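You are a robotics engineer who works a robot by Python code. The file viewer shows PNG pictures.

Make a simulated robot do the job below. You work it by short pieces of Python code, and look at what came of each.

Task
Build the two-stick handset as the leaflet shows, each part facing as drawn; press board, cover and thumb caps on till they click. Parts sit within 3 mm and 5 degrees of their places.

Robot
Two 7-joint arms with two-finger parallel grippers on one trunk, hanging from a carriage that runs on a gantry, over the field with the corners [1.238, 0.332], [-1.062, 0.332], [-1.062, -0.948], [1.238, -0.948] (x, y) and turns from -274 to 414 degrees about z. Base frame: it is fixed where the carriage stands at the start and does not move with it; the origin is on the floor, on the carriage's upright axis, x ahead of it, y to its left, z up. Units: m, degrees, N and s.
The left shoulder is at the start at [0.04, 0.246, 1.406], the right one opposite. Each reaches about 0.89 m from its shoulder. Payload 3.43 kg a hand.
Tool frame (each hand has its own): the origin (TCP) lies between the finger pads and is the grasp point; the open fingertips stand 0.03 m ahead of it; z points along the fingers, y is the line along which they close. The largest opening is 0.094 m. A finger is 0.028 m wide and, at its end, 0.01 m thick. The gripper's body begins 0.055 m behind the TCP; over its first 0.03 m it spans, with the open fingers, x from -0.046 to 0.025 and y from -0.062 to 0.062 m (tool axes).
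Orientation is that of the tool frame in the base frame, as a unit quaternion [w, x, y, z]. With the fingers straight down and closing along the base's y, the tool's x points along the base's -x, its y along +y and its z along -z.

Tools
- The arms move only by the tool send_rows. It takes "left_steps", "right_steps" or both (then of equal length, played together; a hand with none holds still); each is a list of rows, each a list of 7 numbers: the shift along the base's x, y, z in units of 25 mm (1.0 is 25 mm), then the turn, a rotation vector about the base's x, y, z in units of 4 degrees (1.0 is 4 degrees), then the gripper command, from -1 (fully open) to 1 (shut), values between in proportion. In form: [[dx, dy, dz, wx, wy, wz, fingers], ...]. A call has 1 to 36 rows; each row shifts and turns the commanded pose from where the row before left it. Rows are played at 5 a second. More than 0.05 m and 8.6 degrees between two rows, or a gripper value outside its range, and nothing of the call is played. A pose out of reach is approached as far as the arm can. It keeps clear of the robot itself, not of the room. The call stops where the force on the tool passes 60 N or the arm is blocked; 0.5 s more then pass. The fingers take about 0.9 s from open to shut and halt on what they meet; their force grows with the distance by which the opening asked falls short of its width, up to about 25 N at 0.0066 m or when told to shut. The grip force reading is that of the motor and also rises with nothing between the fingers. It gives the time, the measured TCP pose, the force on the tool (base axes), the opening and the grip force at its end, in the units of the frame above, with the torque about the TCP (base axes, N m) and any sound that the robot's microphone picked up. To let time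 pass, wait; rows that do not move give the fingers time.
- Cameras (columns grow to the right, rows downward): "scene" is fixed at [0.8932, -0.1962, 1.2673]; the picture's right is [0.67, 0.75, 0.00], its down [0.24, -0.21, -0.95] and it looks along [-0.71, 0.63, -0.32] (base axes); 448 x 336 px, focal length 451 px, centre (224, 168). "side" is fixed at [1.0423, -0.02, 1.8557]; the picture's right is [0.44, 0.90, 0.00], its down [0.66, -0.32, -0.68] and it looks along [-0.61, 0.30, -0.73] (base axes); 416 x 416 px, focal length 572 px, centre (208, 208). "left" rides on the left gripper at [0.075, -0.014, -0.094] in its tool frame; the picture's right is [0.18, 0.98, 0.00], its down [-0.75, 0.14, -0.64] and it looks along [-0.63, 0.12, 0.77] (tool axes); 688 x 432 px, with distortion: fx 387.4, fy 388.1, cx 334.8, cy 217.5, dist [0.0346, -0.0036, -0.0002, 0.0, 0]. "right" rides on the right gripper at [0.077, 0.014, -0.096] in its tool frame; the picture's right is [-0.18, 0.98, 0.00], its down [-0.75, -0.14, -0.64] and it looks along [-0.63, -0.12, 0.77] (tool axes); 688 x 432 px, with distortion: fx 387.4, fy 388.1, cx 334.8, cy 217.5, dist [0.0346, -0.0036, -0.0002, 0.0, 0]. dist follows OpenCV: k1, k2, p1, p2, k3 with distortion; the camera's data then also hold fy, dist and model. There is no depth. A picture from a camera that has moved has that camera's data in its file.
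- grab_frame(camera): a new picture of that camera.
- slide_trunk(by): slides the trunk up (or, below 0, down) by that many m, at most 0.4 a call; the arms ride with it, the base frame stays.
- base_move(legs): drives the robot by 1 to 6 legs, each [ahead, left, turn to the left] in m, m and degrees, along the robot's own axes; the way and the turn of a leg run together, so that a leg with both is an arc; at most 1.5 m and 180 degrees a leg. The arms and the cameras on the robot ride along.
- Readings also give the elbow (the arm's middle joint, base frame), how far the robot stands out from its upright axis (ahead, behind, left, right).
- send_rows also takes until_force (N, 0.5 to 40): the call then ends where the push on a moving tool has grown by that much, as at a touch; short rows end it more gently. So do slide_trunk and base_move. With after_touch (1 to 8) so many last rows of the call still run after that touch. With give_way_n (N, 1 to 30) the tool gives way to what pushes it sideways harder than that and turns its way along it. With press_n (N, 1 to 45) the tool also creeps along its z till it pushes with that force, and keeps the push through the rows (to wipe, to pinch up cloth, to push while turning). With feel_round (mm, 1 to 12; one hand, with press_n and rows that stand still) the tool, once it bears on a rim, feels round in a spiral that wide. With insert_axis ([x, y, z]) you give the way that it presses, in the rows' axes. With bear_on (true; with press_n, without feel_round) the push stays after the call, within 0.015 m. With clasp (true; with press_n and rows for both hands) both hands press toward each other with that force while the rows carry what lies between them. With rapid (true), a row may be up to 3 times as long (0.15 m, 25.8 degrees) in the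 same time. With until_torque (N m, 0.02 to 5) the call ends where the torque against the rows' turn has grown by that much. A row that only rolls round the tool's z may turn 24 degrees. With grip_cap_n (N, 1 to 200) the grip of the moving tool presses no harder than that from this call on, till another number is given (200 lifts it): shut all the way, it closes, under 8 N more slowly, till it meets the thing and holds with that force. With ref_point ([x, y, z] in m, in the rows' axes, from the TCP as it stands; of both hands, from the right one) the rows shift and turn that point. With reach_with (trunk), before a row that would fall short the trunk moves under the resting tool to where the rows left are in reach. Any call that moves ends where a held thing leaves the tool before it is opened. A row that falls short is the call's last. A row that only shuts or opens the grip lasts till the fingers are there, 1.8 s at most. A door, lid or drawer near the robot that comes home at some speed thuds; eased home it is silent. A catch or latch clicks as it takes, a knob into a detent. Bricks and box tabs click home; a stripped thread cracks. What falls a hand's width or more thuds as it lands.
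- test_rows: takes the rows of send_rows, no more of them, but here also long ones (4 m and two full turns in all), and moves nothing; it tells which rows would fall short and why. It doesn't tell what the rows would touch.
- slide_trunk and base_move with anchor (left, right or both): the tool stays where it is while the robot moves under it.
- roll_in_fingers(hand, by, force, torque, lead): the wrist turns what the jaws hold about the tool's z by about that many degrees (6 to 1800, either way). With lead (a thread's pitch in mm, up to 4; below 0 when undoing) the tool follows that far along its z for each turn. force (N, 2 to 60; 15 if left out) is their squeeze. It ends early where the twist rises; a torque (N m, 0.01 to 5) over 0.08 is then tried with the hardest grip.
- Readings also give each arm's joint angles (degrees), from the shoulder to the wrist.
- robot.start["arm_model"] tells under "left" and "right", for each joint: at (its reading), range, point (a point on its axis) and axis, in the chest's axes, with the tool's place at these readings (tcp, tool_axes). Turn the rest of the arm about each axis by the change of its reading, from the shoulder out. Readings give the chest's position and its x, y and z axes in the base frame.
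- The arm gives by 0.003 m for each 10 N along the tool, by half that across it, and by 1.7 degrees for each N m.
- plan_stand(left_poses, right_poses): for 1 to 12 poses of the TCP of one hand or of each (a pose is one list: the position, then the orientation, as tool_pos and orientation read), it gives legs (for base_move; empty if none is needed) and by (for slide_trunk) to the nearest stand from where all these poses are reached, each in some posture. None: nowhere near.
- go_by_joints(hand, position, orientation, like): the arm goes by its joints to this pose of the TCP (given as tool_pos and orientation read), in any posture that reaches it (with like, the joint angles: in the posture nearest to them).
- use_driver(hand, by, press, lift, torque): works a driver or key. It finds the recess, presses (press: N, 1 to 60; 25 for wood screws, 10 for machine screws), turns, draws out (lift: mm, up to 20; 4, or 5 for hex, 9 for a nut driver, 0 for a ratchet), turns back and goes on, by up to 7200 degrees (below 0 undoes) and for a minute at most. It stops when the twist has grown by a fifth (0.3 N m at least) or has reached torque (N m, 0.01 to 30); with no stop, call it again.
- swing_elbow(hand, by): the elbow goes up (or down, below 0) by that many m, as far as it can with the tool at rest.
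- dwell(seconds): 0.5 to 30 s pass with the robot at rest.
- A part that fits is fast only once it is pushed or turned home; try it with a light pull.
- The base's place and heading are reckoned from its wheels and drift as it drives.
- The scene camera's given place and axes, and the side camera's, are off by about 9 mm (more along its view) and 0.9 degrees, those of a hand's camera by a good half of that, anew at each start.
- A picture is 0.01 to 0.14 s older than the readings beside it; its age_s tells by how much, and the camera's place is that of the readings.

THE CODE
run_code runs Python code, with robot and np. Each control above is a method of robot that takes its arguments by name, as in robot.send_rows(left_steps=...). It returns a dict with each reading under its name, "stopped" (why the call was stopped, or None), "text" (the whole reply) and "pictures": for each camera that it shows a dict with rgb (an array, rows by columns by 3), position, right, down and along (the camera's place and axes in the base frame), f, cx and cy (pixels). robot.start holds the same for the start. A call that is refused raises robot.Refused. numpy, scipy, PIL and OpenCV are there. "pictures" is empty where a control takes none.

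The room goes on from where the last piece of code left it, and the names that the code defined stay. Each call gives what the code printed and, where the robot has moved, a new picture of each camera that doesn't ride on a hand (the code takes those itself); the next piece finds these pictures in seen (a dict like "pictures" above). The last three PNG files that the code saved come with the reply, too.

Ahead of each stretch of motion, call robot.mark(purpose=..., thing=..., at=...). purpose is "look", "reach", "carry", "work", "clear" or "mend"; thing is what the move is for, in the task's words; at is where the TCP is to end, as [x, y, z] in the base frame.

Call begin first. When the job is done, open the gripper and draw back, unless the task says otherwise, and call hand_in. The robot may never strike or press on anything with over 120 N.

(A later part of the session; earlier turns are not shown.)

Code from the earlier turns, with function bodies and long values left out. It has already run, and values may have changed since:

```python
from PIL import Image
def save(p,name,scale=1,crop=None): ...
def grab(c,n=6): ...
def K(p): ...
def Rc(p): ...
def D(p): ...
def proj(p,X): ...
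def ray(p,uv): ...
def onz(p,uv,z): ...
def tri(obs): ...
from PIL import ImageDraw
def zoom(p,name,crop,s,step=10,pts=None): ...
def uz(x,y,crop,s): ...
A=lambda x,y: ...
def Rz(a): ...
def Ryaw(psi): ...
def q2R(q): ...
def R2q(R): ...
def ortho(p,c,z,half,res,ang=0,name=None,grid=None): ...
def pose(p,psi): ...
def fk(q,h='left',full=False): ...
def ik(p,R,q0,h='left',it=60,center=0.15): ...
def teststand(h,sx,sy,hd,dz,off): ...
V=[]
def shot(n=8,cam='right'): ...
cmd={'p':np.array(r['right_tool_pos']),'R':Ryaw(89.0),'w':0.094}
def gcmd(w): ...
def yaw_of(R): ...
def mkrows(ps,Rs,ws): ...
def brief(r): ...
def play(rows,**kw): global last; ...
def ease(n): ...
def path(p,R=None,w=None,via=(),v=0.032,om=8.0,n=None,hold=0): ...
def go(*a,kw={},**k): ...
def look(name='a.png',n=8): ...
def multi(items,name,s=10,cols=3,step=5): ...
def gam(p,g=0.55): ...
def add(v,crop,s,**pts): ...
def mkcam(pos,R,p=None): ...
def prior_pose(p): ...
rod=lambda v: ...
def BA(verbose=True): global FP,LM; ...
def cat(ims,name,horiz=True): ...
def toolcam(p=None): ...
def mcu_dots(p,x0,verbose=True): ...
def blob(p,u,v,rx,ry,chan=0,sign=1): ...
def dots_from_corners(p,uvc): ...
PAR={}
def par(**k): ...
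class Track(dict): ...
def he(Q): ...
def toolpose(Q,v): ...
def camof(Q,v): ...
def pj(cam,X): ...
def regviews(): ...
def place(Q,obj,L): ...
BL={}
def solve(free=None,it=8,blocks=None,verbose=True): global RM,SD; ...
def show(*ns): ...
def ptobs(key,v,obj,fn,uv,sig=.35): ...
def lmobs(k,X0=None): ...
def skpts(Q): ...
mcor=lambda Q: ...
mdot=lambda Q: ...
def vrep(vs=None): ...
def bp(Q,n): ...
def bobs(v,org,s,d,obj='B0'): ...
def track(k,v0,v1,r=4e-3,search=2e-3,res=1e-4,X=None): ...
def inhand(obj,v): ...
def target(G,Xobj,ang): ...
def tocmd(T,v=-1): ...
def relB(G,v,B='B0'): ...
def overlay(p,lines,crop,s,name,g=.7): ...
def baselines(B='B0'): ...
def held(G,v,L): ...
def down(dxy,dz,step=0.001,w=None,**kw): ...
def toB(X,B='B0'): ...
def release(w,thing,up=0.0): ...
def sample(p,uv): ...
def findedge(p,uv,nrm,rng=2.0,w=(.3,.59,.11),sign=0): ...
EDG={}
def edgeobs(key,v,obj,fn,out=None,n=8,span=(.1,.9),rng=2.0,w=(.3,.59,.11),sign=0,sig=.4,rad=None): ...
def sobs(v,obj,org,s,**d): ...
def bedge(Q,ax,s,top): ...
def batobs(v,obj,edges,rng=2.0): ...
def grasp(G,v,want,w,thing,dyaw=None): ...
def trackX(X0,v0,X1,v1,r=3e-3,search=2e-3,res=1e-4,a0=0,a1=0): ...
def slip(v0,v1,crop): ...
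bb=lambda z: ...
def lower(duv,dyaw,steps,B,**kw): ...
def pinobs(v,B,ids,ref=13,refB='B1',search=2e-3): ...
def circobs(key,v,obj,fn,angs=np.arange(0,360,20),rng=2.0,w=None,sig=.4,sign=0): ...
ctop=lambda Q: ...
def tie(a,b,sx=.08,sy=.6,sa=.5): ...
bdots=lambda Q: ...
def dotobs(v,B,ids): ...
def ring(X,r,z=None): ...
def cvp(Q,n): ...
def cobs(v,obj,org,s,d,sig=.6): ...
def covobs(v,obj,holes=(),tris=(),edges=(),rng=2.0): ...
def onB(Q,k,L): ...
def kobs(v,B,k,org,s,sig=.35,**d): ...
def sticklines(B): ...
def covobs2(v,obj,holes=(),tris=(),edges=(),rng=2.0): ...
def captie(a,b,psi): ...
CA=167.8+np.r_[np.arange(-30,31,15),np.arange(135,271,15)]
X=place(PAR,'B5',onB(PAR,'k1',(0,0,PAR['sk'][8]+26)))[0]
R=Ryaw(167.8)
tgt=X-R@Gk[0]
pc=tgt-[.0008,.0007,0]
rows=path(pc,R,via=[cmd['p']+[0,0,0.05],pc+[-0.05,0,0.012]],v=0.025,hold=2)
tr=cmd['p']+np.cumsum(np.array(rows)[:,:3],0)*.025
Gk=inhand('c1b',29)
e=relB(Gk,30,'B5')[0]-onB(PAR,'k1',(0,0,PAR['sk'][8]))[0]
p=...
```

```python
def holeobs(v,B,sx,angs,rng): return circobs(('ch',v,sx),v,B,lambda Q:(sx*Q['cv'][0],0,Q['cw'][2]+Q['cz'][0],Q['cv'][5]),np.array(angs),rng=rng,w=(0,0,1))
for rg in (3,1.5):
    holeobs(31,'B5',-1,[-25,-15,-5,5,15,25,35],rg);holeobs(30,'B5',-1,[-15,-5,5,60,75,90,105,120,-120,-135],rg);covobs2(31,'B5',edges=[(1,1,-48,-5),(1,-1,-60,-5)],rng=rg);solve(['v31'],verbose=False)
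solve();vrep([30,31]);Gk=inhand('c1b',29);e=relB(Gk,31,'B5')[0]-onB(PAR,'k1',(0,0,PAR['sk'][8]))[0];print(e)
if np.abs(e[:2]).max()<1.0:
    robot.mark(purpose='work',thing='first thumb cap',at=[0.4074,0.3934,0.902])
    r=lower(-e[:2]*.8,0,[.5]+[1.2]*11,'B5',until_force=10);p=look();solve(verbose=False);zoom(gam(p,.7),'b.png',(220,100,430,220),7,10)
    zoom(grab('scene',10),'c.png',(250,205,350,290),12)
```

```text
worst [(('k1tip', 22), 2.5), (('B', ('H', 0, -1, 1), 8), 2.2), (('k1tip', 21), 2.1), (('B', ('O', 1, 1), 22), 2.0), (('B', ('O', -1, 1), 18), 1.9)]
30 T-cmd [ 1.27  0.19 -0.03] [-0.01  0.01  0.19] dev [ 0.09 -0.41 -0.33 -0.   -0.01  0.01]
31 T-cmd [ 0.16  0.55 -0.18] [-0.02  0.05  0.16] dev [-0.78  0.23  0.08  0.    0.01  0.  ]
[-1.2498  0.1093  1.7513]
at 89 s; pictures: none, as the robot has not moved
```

```python
X=place(PAR,'B5',(-50,0,PAR['cw'][2]+PAR['cz'][0]))[0];X2=place(PAR,'B5',onB(PAR,'k1',(0,0,PAR['sk'][7])))[0]
def orth2(v,X,rs):
    im=ortho(gam(V[v]['c'],.5),X,X[2],0.012,0.00004,PAR['B5'][2],None,0.002);d=ImageDraw.Draw(im)
    for r in rs: d.ellipse([300-r/.04,300-r/.04,300+r/.04,300+r/.04],outline='cyan')
    return im
cat([orth2(v,X,[8.19]) for v in (30,31)],'/tmp/a.bmp');cat([orth2(v,X2,[4]) for v in (30,31)],'/tmp/b.bmp');cat([Image.open('/tmp/a.bmp'),Image.open('/tmp/b.bmp')],'a.png',False)
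print(EDG[('ch',31,-1)],RM[('ch',31,-1)])
```

```text
(31, array([[330.8938, 128.9016],
       [327.2466, 128.3443],
       [323.5501, 128.3239],
       [319.8724, 128.7282],
       [316.4384, 129.9834],
       [313.277 , 131.6711],
       [310.646 , 133.9694]])) 0.2157000104836415
at 89 s; pictures: a.png
```

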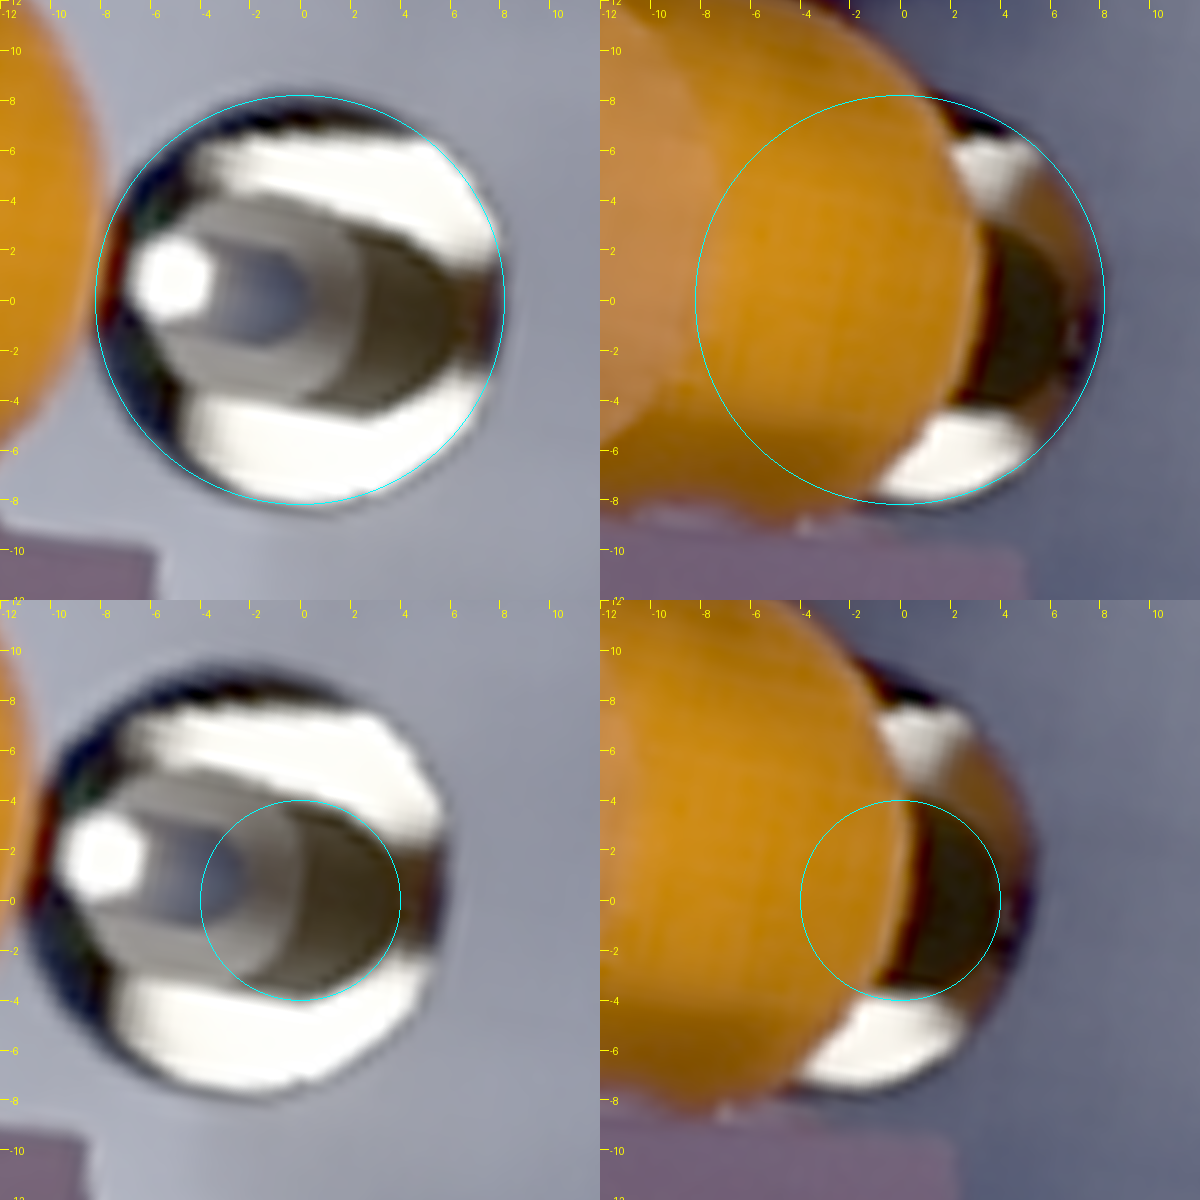

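```python
robot.mark(purpose='work',thing='first thumb cap',at=[0.4074,0.3934,0.902])
r=lower((0.95,-0.1),0,[.2,.6]+[1.2]*11,'B5',until_force=10);p=look();solve(verbose=False);zoom(gam(p,.7),'b.png',(220,100,430,220),7,10)
zoom(grab('scene',10),'c.png',(250,205,350,290),12)
```

```text
t 92.4 stop stopped in row 13 (right hand): the force on the tool changed by as much as was asked; the commanded pose now lies on the row's line, as far along as the tool got pos [0.4079, 0.394, 0.9033] cmd [0.407  0.3931 0.897 ] yaw 167.94 tilt [-0.11  0.01] F [0.2, 0.0, 0.2] M [-0.01, 0.01, -0.03] open 0.02 grip 25.5 q [66.8, 32.1, -97.5, 80.4, -66.8, -15.9, 57.2] chest 1.4065 {"right joints allow a turn about the tool's z of": [120.0, -250.0], 'heard': 'snap', 'stopped in row 13 (right hand)': "the force on the tool changed by as much as was asked; the commanded pose now lies on the row's line, as far along as the tool got"}
view 32 cam in tool [ 0.0764  0.0142 -0.0955]
at 92 s; pictures: scene, side, a.png, b.png, c.png
```

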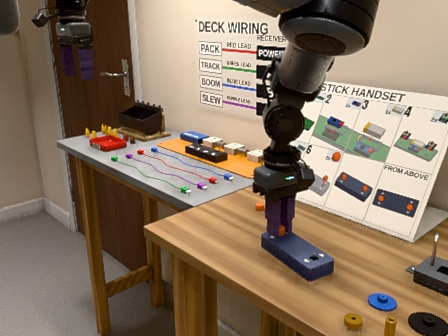

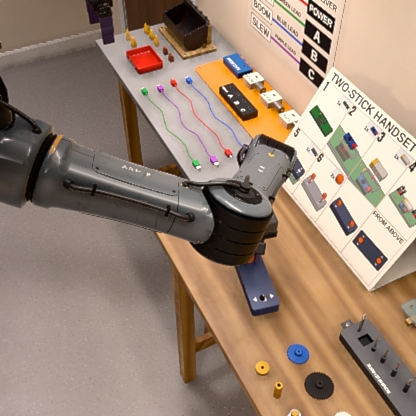

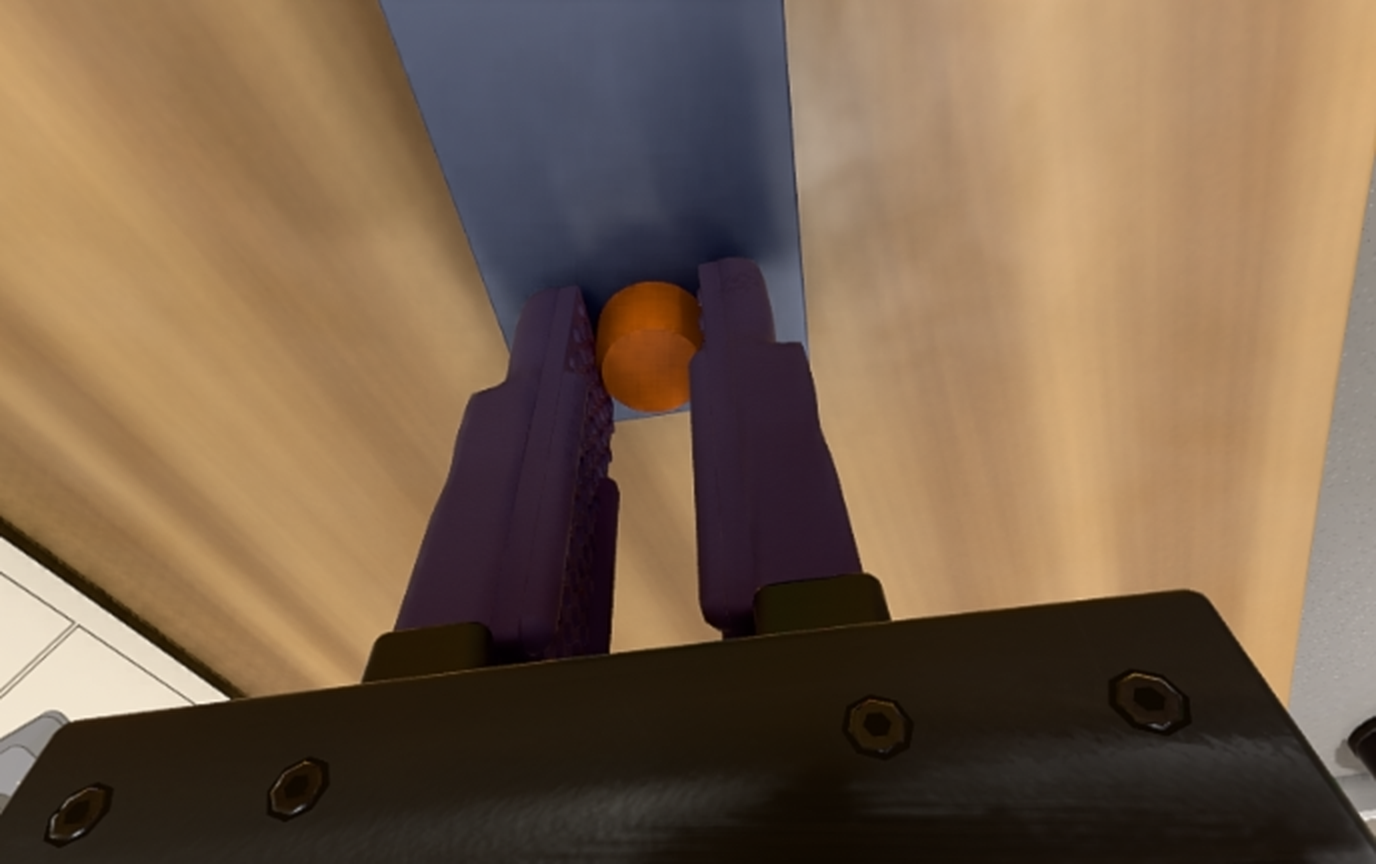

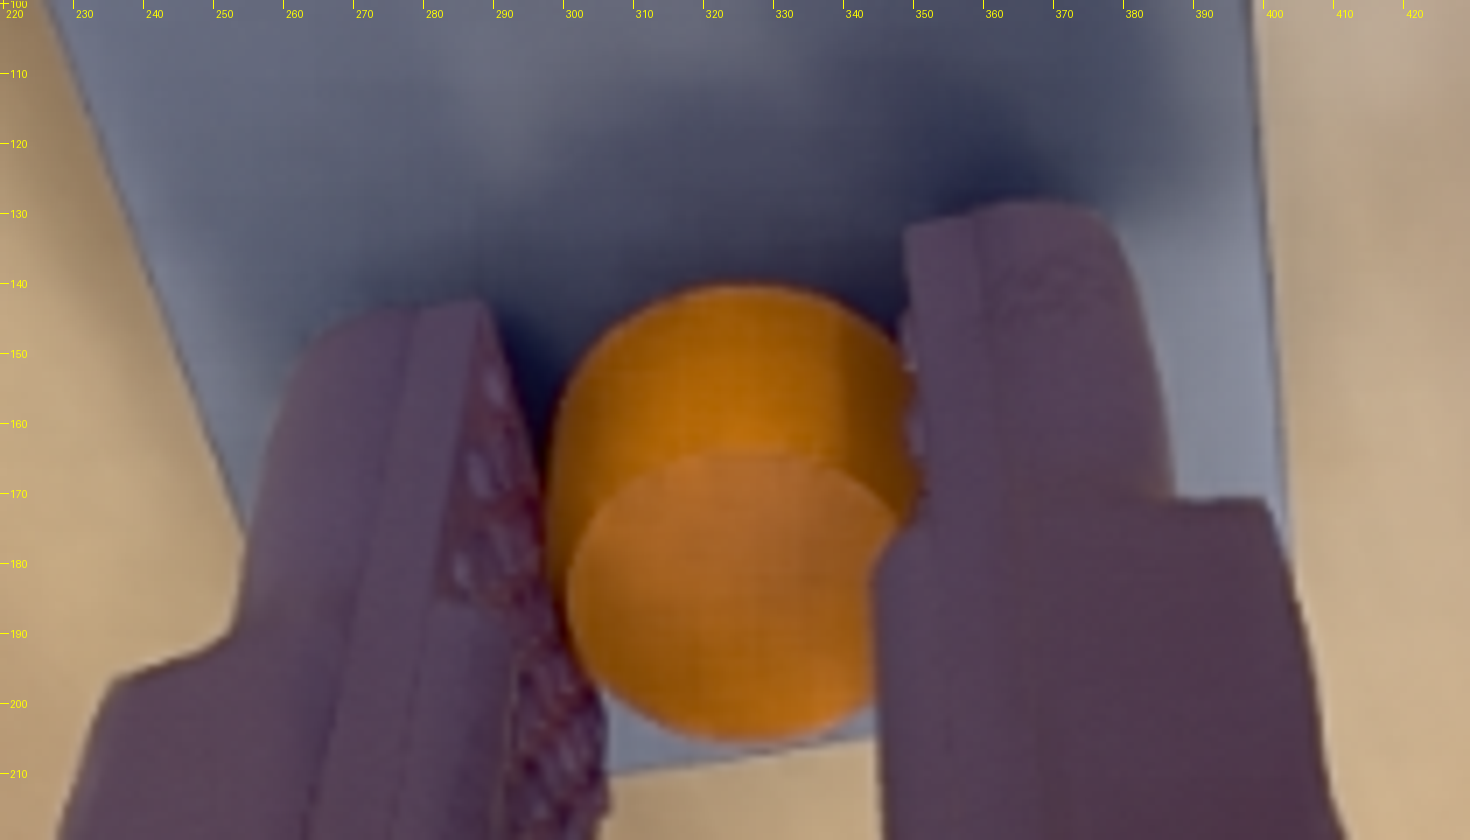

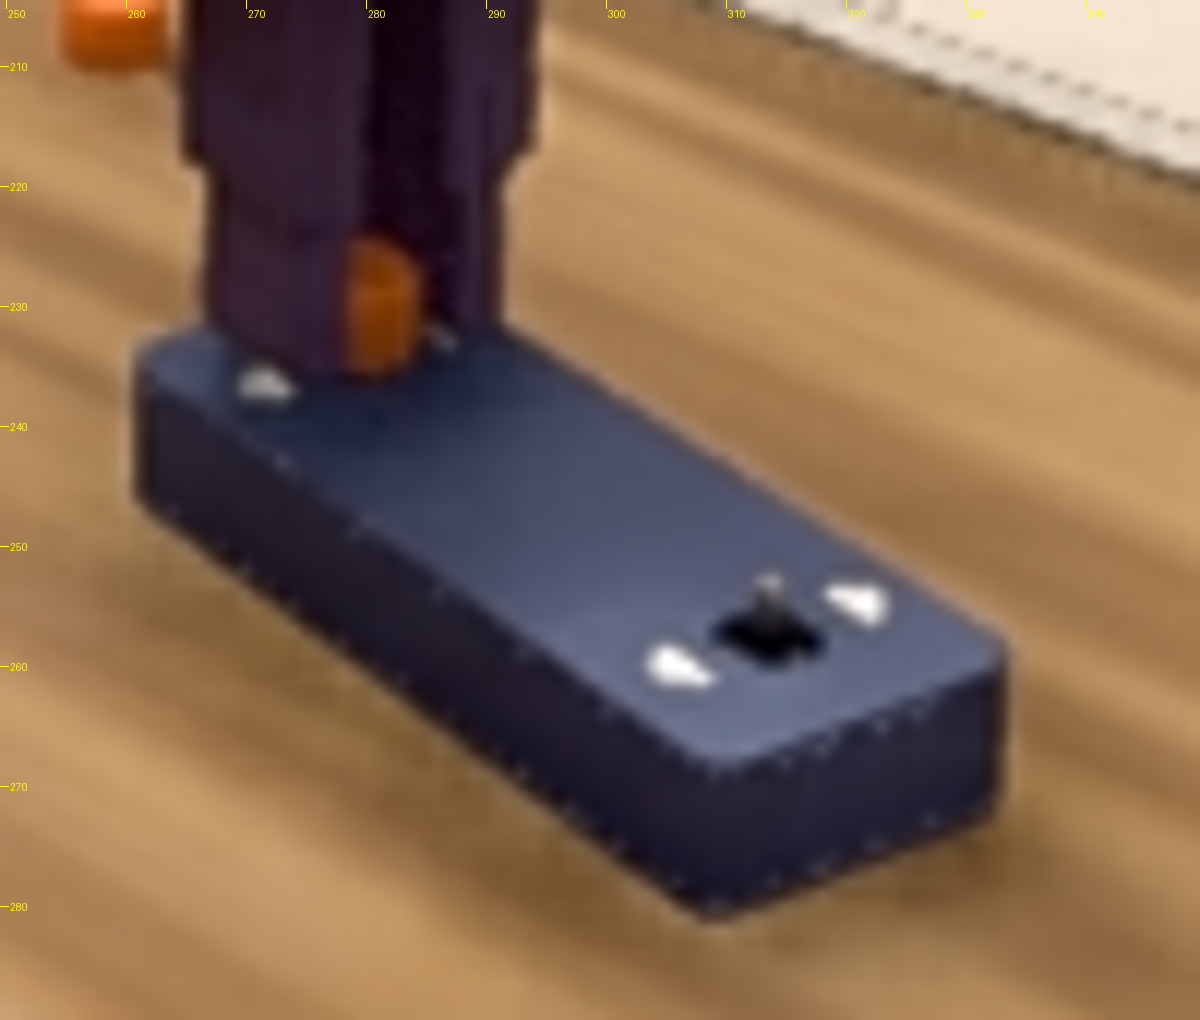

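```python
par(B6=(PAR['B5'],5));BL[('tie','B5','B6')]=lambda Q:(Q['B6']-Q['B5'])/[.4,.4,.3]
for rg in (3,1.5): covobs2(32,'B6',edges=[(1,1,-48,-5),(1,-1,-55,-5),(0,-1,-4,13)],rng=rg);solve(['v32','B6'],verbose=False)
print(relB(inhand('c1b',29),32,'B6')[0]);show('B6')
release(0.030,'first thumb cap')
c=PAR['c2'];tgt=np.r_[c[:2]*1e-3,0.906]
robot.mark(purpose='reach',thing='second thumb cap',at=tgt.tolist())
rows=path(tgt-[.0009,.0006,0],None,0.038,via=[cmd['p']+[0,0,0.035],cmd['p']+[0,0,0.04],tgt+[0,0,0.025]],v=0.028,hold=2)
tr=cmd['p']+np.cumsum(np.array(rows)[:,:3],0)*.025;print(tr.round(3).tolist())
t=robot.test_rows(right_steps=rows+[[0,0,-.7,0,0,0,.2]]*2)['text'];print(len(rows),t)
if t.startswith('every'):
    play(rows);p=look();solve(verbose=False)
```

```text
[-50.4032  -0.1863  29.4541]
B6 [456.88 382.98 -12.45] +- [0.35 0.34 0.21]
t 93.2 stop None pos [0.4095, 0.394, 0.9018] cmd [0.407  0.3931 0.9033] yaw 167.94 tilt [-0.11  0.01] F [-0.4, 0.3, -0.3] M [-0.02, -0.03, -0.04] open 0.03 grip 0.1 q [66.8, 32.3, -97.5, 80.5, -66.8, -15.9, 57.2] chest 1.4066 {'right_mean force': [0.28, 0.21, -0.08], "right joints allow a turn about the tool's z of": [120.0, -250.0]}
[[0.407, 0.393, 0.908], [0.405, 0.394, 0.921], [0.393, 0.403, 0.931], [0.373, 0.417, 0.934], [0.352, 0.432, 0.934], [0.329, 0.448, 0.931], [0.308, 0.463, 0.927], [0.288, 0.476, 0.923], [0.273, 0.487, 0.917], [0.264, 0.493, 0.91], [0.263, 0.494, 0.906], [0.263, 0.494, 0.906], [0.263, 0.494, 0.906]]
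13 every row is in reach
t 96.0 stop None pos [0.264, 0.4943, 0.906] cmd [0.2625 0.4939 0.906 ] yaw 168.07 tilt [-0.11  0.01] F [-0.2, -0.8, -0.4] M [0.0, -0.01, 0.0] open 0.0381 grip 0.1 q [68.9, -6.0, -100.3, 26.9, -67.8, -2.7, 45.1] chest 1.4066 {'right_mean force': [0.12, 0.05, -0.42], "right joints allow a turn about the tool's z of": [260.0, -250.0]}
view 33 cam in tool [ 0.0751  0.0144 -0.095 ]
at 96 s; pictures: scene, side, a.png
```

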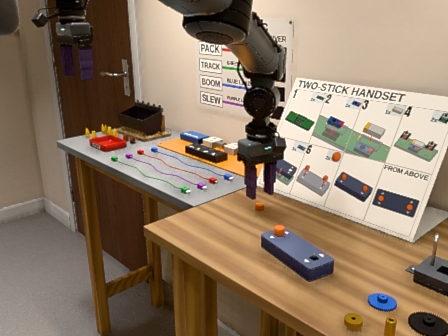

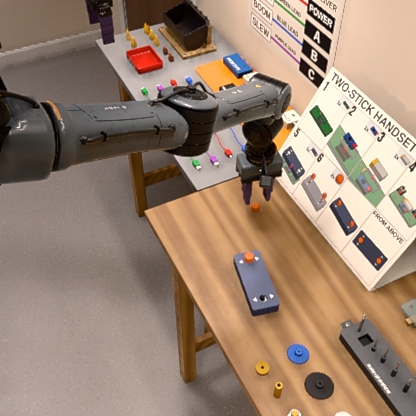

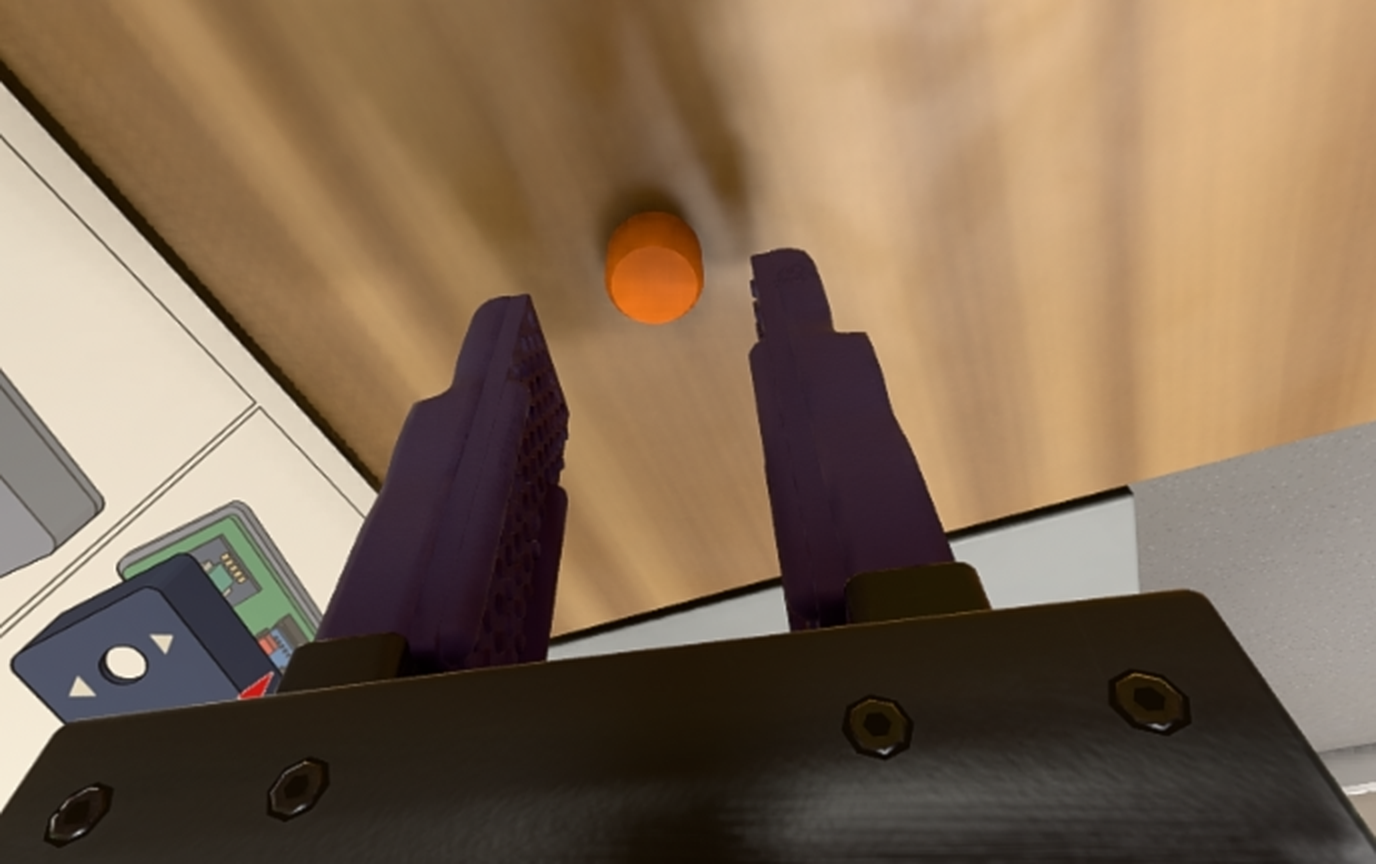

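```python
for rg in (3,1.5): circobs(('c2',33),33,'c2',ctop,rng=rg);solve(['v33'],verbose=False)
solve();vrep([33]);Gk=inhand('c2',33);print(Gk[0])
dz=float(Gk[0][2]-0.0333)
robot.mark(purpose='reach',thing='second thumb cap',at=[*(PAR['c2'][:2]*1e-3),0.8733])
r=robot.slide_trunk(by=-dz);last=r;cmd['p'][2]-=dz;brief(r);p=look();solve(verbose=False)
for rg in (5,3,1.5): circobs(('c2',34),34,'c2',ctop,rng=rg);solve(['v34'],verbose=False)
vrep([34]);print(inhand('c2',34)[0],RM[('c2',34)])
```

```text
worst [(('k1tip', 22), 2.5), (('B', ('H', 0, -1, 1), 8), 2.1), (('k1tip', 21), 2.1), (('B', ('O', 1, 1), 22), 2.0), (('B', ('O', -1, 1), 18), 1.9)]
33 T-cmd [ 1.3   0.35 -0.62] [0.02 0.   0.27] dev [ 0.56 -0.22 -0.11 -0.   -0.    0.  ]
[-0.0005 -0.0001  0.0652]
t 97.1 stop None pos [0.2643, 0.4941, 0.873] cmd [0.2625 0.4939 0.8741] yaw 168.07 tilt [-0.11  0.01] F [0.4, -0.4, -0.3] M [0.03, -0.03, 0.0] open 0.0381 grip 0.0 q [69.4, -6.2, -102.4, 27.0, -67.3, -0.8, 46.2] chest 1.3742 {}
view 34 cam in tool [ 0.0754  0.0135 -0.0966]
34 T-cmd [ 1.26  0.69 -0.29] [0.01 0.05 0.25] dev [ 0.03 -0.08  0.43  0.    0.01  0.  ]
[-0.0004  0.0002  0.0336] 0.7534811027598777
at 97 s; pictures: scene, side, a.png
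```

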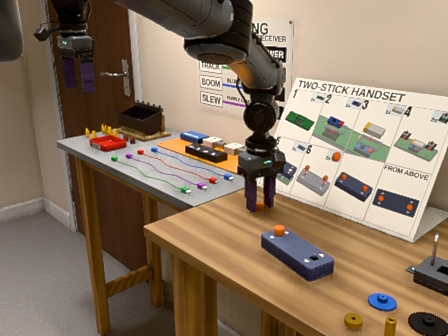

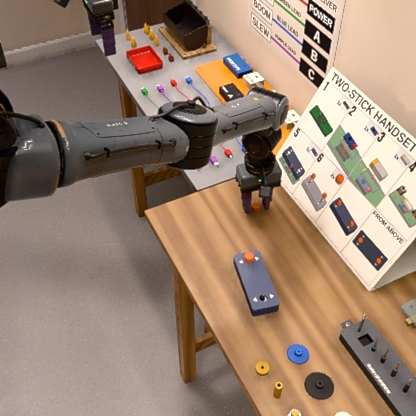

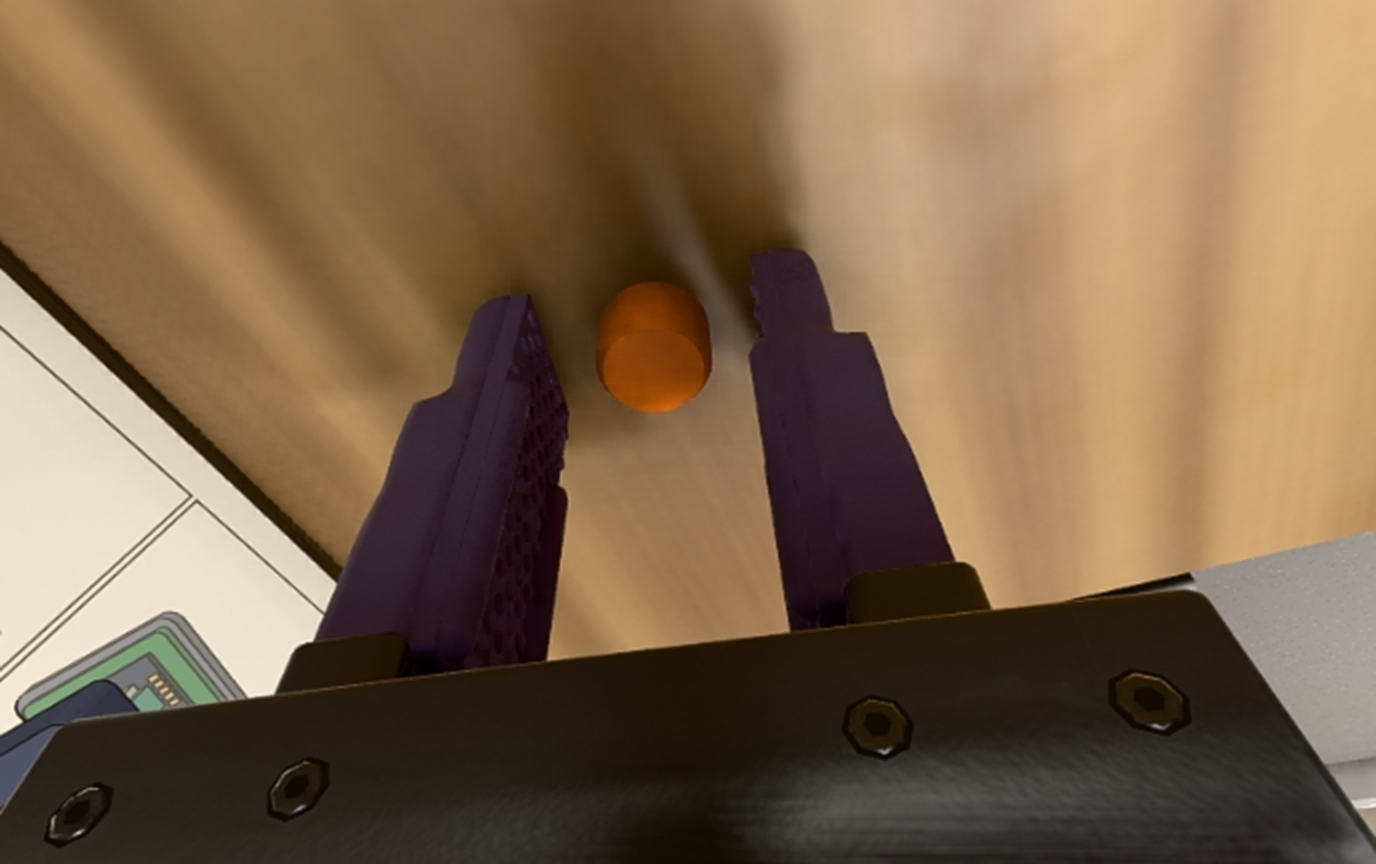

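```python
r=play([[0,0,0,0,0,0,1]]);p=look(None);solve(verbose=False)
par(c2b=(PAR['c2'],[3,3,.01]));captie('c2','c2b',167.8)
BL[('still',34,35)]=lambda Q:(toolpose(Q,35)[0]-toolpose(Q,34)[0])/.00025
for rg in (4,2,1.5): circobs(('c2',35),35,'c2b',ctop,CA,rng=rg,w=(.3,.59,.11));solve(['v35','c2b'],verbose=False)
solve();vrep([34,35]);Gk=inhand('c2b',35);print(Gk[0])
X=place(PAR,'B6',onB(PAR,'k2',(0,0,PAR['sk'][8]+26)))[0];R=Ryaw(167.8);tgt=X-R@Gk[0];pc=tgt-[.001,.0003,0]
robot.mark(purpose='carry',thing='second thumb cap',at=tgt.tolist())
rows=path(pc,R,via=[cmd['p']+[0,0,0.07],pc+[-0.07,0.035,0.015]],v=0.035,hold=2)
tr=cmd['p']+np.cumsum(np.array(rows)[:,:3],0)*.025;print(tr.round(3).tolist())
t=robot.test_rows(right_steps=rows)['text'];print(t)
if t.startswith('every') and .018<r['right_opening']<.022:
    play(rows);p=look();solve(verbose=False);overlay(V[-1]['c'],sticklines('B6')[5:6],(230,80,420,215),8,'b.png',.6)
```

```text
t 97.8 stop None pos [0.2643, 0.4941, 0.873] cmd [0.2625 0.4939 0.8741] yaw 168.07 tilt [-0.11  0.01] F [0.9, -0.7, 0.3] M [0.02, 0.03, 0.01] open 0.02 grip 24.4 q [69.4, -6.2, -102.4, 27.1, -67.3, -0.9, 46.2] chest 1.3741 {'right_mean force': [0.2, -0.05, 0.26], "right joints allow a turn about the tool's z of": [270.0, -250.0]}
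view 35 cam in tool [ 0.0754  0.0135 -0.0966]
worst [(('k1tip', 22), 2.5), (('B', ('H', 0, -1, 1), 8), 2.1), (('k1tip', 21), 2.1), (('B', ('O', 1, 1), 22), 2.0), (('B', ('O', -1, 1), 18), 1.9)]
34 T-cmd [ 1.18  0.74 -0.45] [0.01 0.05 0.25] dev [-0.05 -0.03  0.27  0.01  0.01  0.  ]
35 T-cmd [ 1.23  0.72 -0.55] [-0.    0.04  0.25] dev [ 0.   -0.05  0.17 -0.   -0.   -0.  ]
[-0.0003  0.      0.0334]
[[0.263, 0.494, 0.879], [0.267, 0.492, 0.892], [0.28, 0.485, 0.908], [0.301, 0.475, 0.921], [0.327, 0.461, 0.93], [0.357, 0.447, 0.937], [0.387, 0.431, 0.94], [0.417, 0.416, 0.942], [0.445, 0.402, 0.942], [0.469, 0.39, 0.94], [0.488, 0.381, 0.938], [0.501, 0.374, 0.936], [0.505, 0.372, 0.935], [0.505, 0.372, 0.935], [0.505, 0.372, 0.935]]
every row is in reach
t 100.9 stop None pos [0.5066, 0.374, 0.9352] cmd [0.5051 0.3722 0.9355] yaw 168.07 tilt [-0.11  0.01] F [-0.8, -0.1, 0.3] M [-0.01, -0.01, 0.03] open 0.0199 grip 25.0 q [73.5, 49.5, -98.0, 94.2, -70.2, -12.0, 54.2] chest 1.3751 {'right_mean force': [-0.02, 0.11, 0.11], "right joints allow a turn about the tool's z of": [120.0, -240.0]}
view 36 cam in tool [ 0.0769  0.0156 -0.0957]
at 101 s; pictures: scene, side, a.png, b.png
```

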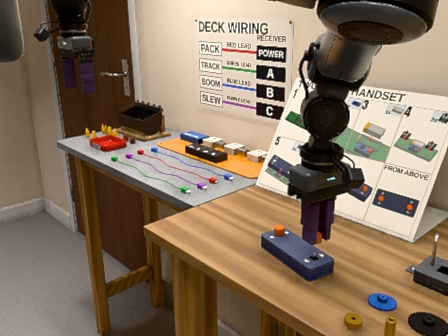

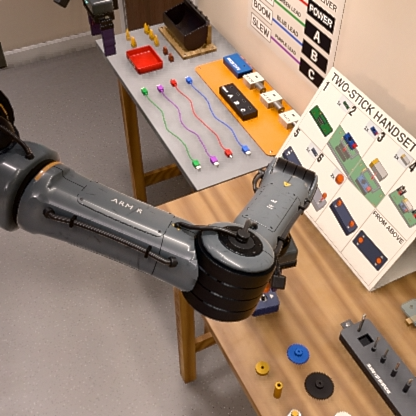

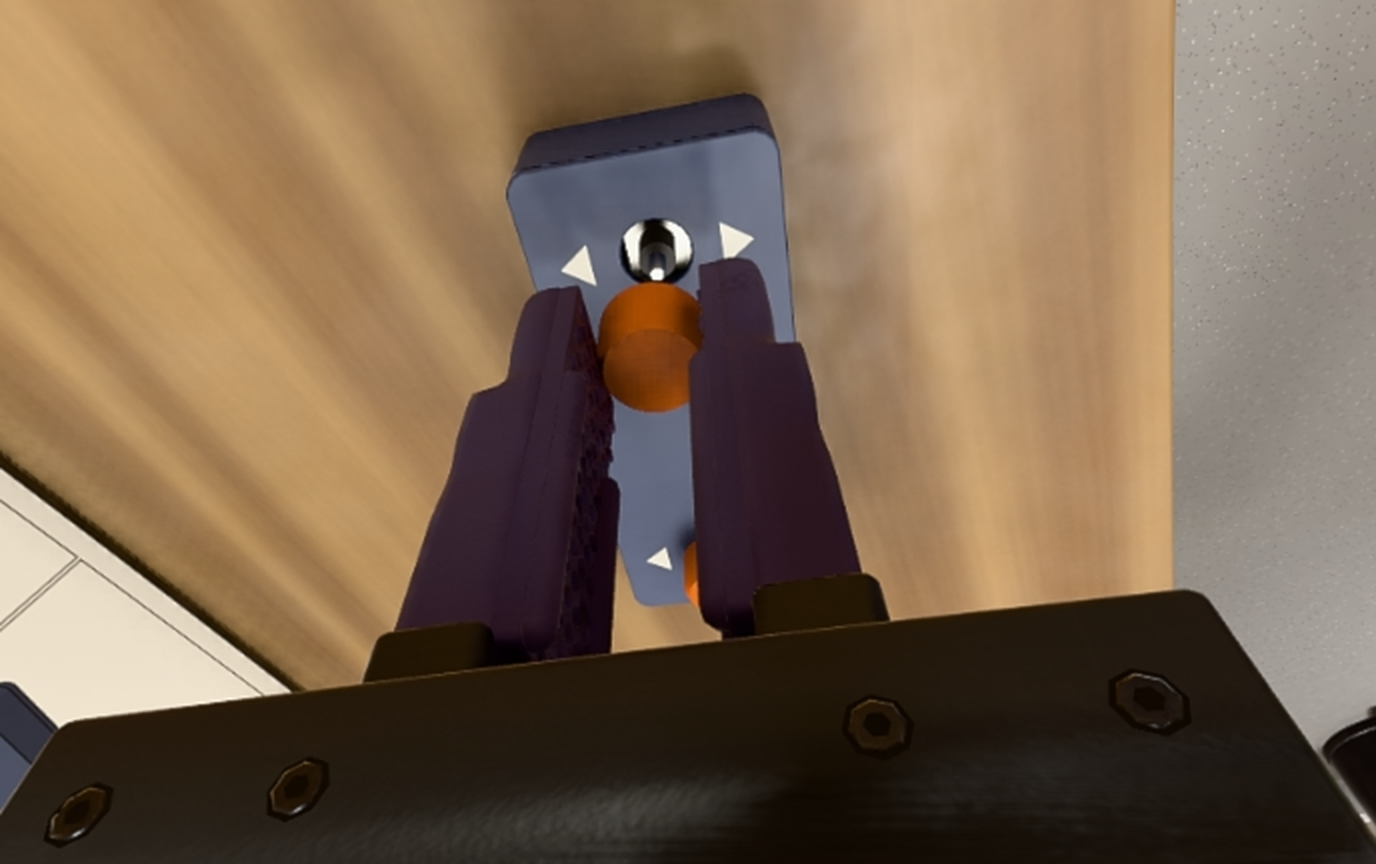

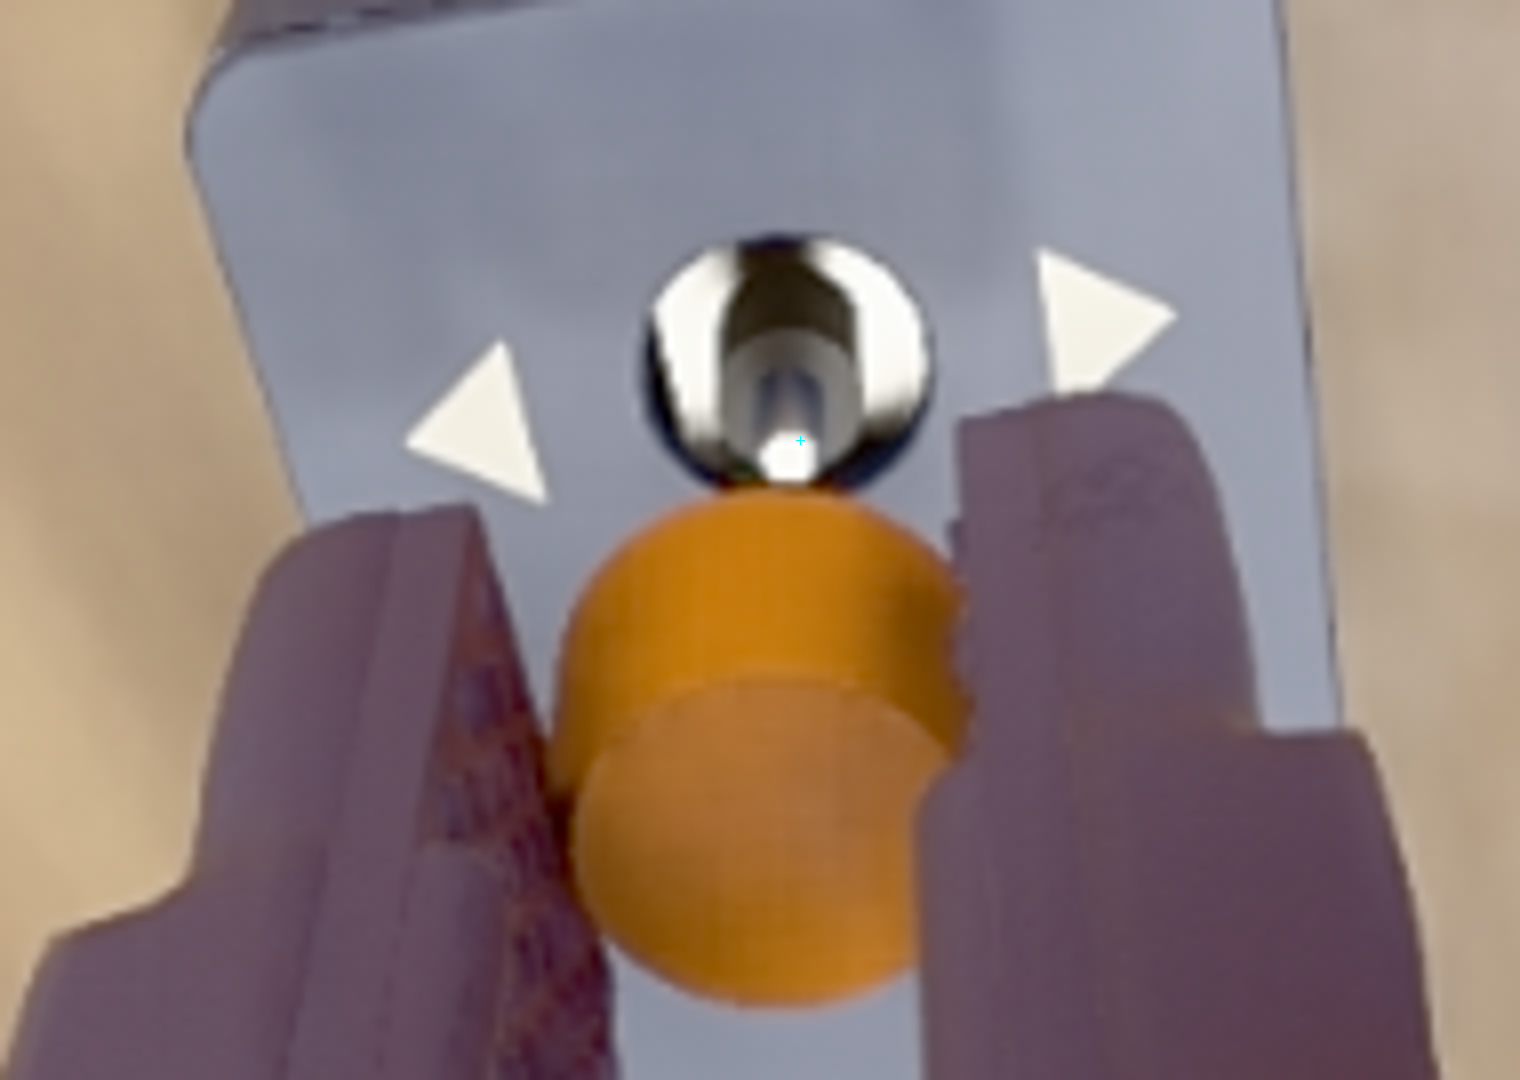

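```python
kobs(36,'B6','k2',(230,80),8,sig=.2,tip=(788,457))
for rg in (3,1.5):
    solve(['v36','B6'],verbose=False);covobs2(36,'B6',tris=[(1,1),(1,-1),(-1,1)],edges=[(1,1,49,65),(1,-1,28,65)],rng=rg)
solve();vrep([36]);show('k2','B6');Gk=inhand('c2b',35);e=relB(Gk,36,'B6')[0]-onB(PAR,'k2',(0,0,PAR['sk'][8]))[0];print(e)
if np.abs(e[:2]).max()<2:
    d=Rz(PAR['B6'][2])@np.r_[-e[:2]*.6,-(e[2]-2)]*1e-3
    robot.mark(purpose='carry',thing='second thumb cap',at=(V[36]['T'][0]+d).tolist())
    go(cmd['p']+d,hold=1);p=look();solve(verbose=False)
    for rg in (3,1.5):
        holeobs(37,'B6',1,[-25,-15,-5,5,15,25,35],rg);covobs2(37,'B6',tris=[(-1,1)],edges=[(1,1,52,65),(1,-1,40,65)],rng=rg);solve(['v37'],verbose=False)
    solve();vrep([37]);e=relB(inhand('c2b',35),37,'B6')[0]-onB(PAR,'k2',(0,0,PAR['sk'][8]))[0];print(e)
    X=place(PAR,'B6',(62,0,PAR['cw'][2]+PAR['cz'][0]))[0]
    cat([orth2(v,X,[]) for v in (36,37)],'b.png',False)
```

```text
worst [(('k2tip', 36), 2.8), (('k1tip', 22), 2.6), (('B', ('H', 0, -1, 1), 8), 2.2), (('k1tip', 21), 2.1), (('B', ('O', -1, 1), 18), 2.0)]
36 T-cmd [ 1.65  0.52 -0.9 ] [-0.02  0.02  0.24] dev [ 0.15 -0.71 -0.51 -0.03 -0.01 -0.01]
k2 [ 49.93   0.12 -90.39] +- [0.07 0.08 0.17]
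B6 [456.87 383.42 -12.24] +- [0.33 0.33 0.1 ]
[ 0.7313 -0.112  25.0966]
t 101.9 stop None pos [0.5066, 0.3728, 0.91] cmd [0.5047 0.3723 0.9124] yaw 168.07 tilt [-0.11  0.01] F [0.3, -0.9, -0.6] M [0.0, 0.01, 0.02] open 0.0199 grip 25.0 q [71.2, 48.2, -98.6, 91.5, -67.5, -13.0, 52.5] chest 1.3751 {"right joints allow a turn about the tool's z of": [120.0, -240.0]}
view 37 cam in tool [ 0.0762  0.0142 -0.0964]
worst [(('k2tip', 36), 2.8), (('k1tip', 22), 2.5), (('B', ('H', 0, -1, 1), 8), 2.2), (('k1tip', 21), 2.0), (('B', ('O', -1, 1), 18), 2.0)]
37 T-cmd [ 0.96  0.59 -1.72] [-0.02  0.09  0.29] dev [-0.65  0.08  0.38  0.01  0.02 -0.01]
[-0.6323 -0.16    1.1919]
at 102 s; pictures: scene, side, a.png, b.png
```

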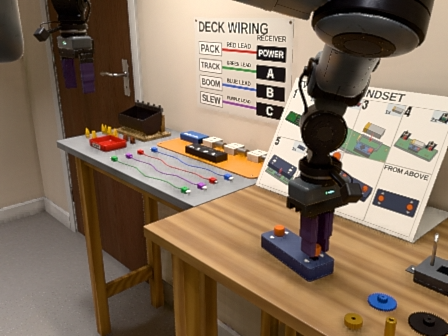

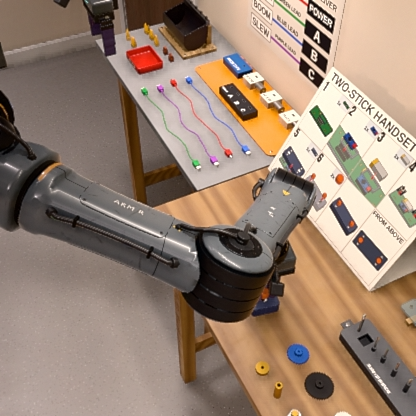

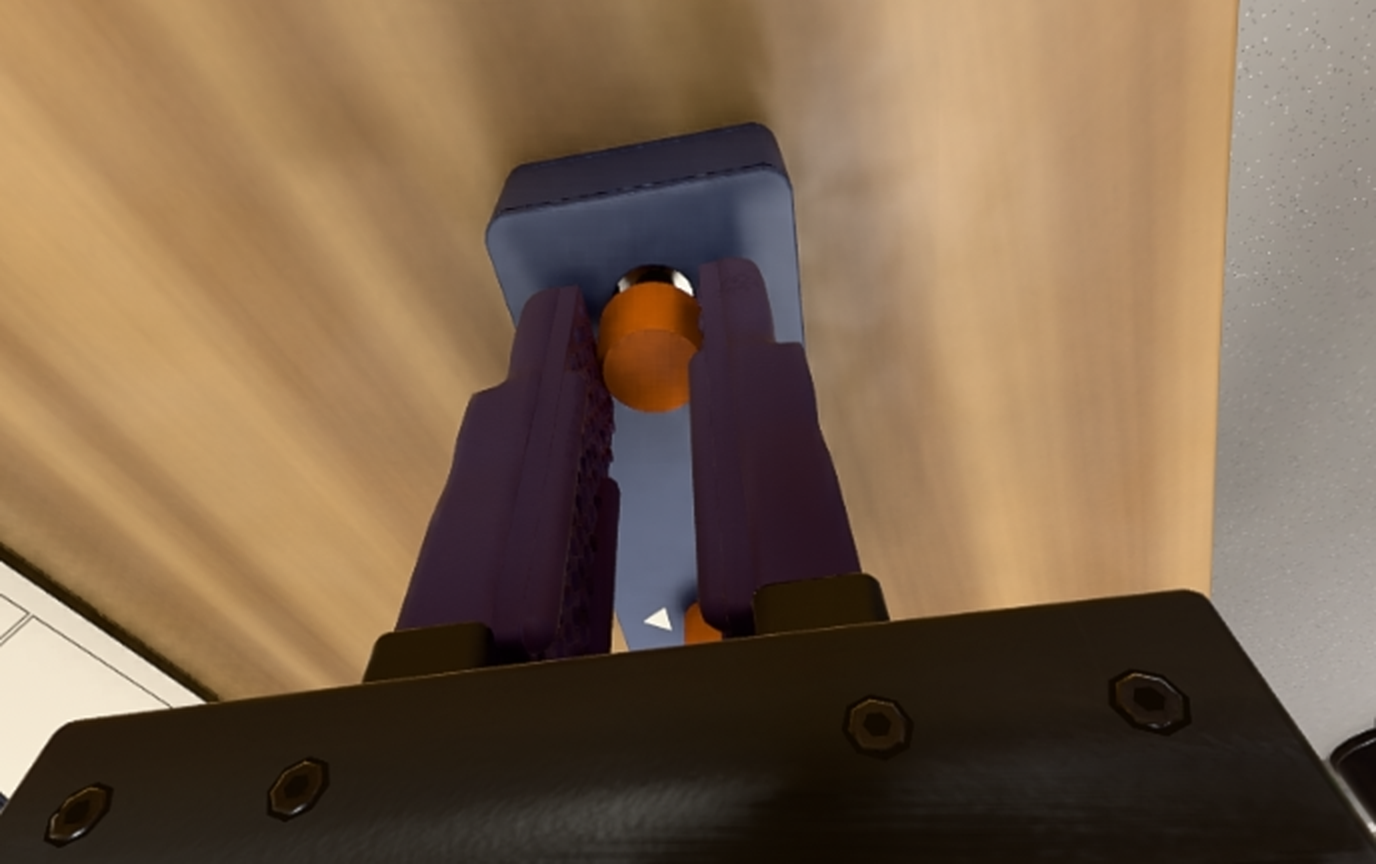

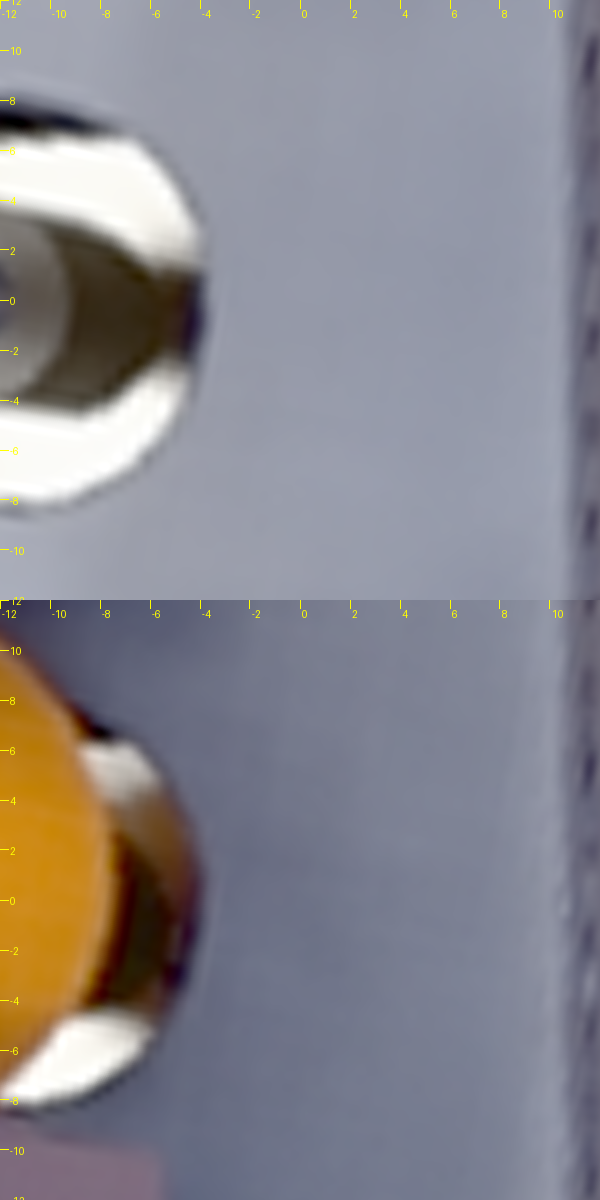

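```python
print(BL[('k2tip',36)](PAR)*.2)
robot.mark(purpose='work',thing='second thumb cap',at=[0.5058,0.373,0.903])
r=lower((0.2,0.12),0,[.3]+[1.2]*11,'B6',until_force=10);p=look();solve(verbose=False)
par(B7=(PAR['B6'],5));BL[('tie','B6','B7')]=lambda Q:(Q['B7']-Q['B6'])/[.4,.4,.3]
for rg in (4,2,1.5): covobs2(38,'B7',edges=[(1,1,55,65),(1,-1,45,65),(0,1,-20,20)],rng=rg);solve(['v38','B7'],verbose=False)
print(relB(inhand('c2b',35),38,'B7')[0]);show('B7')
zoom(grab('scene',10),'c.png',(250,205,350,290),12)
```

```text
[-0.7981 -0.0455]
t 105.0 stop stopped in row 12 (right hand): the force on the tool changed by as much as was asked; the commanded pose now lies on the row's line, as far along as the tool got pos [0.5073, 0.3734, 0.9048] cmd [0.5049 0.3724 0.8989] yaw 168.07 tilt [-0.11  0.01] F [0.7, -0.2, 0.7] M [-0.01, 0.03, -0.01] open 0.0199 grip 24.9 q [70.4, 47.7, -98.7, 90.3, -66.6, -13.1, 51.7] chest 1.375 {"right joints allow a turn about the tool's z of": [130.0, -240.0], 'heard': 'snap', 'stopped in row 12 (right hand)': "the force on the tool changed by as much as was asked; the commanded pose now lies on the row's line, as far along as the tool got"}
view 38 cam in tool [ 0.0755  0.0142 -0.0944]
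[50.0273  0.4741 29.7649]
B7 [457.14 383.47 -12.07] +- [0.34 0.34 0.25]
at 105 s; pictures: scene, side, a.png, c.png
```

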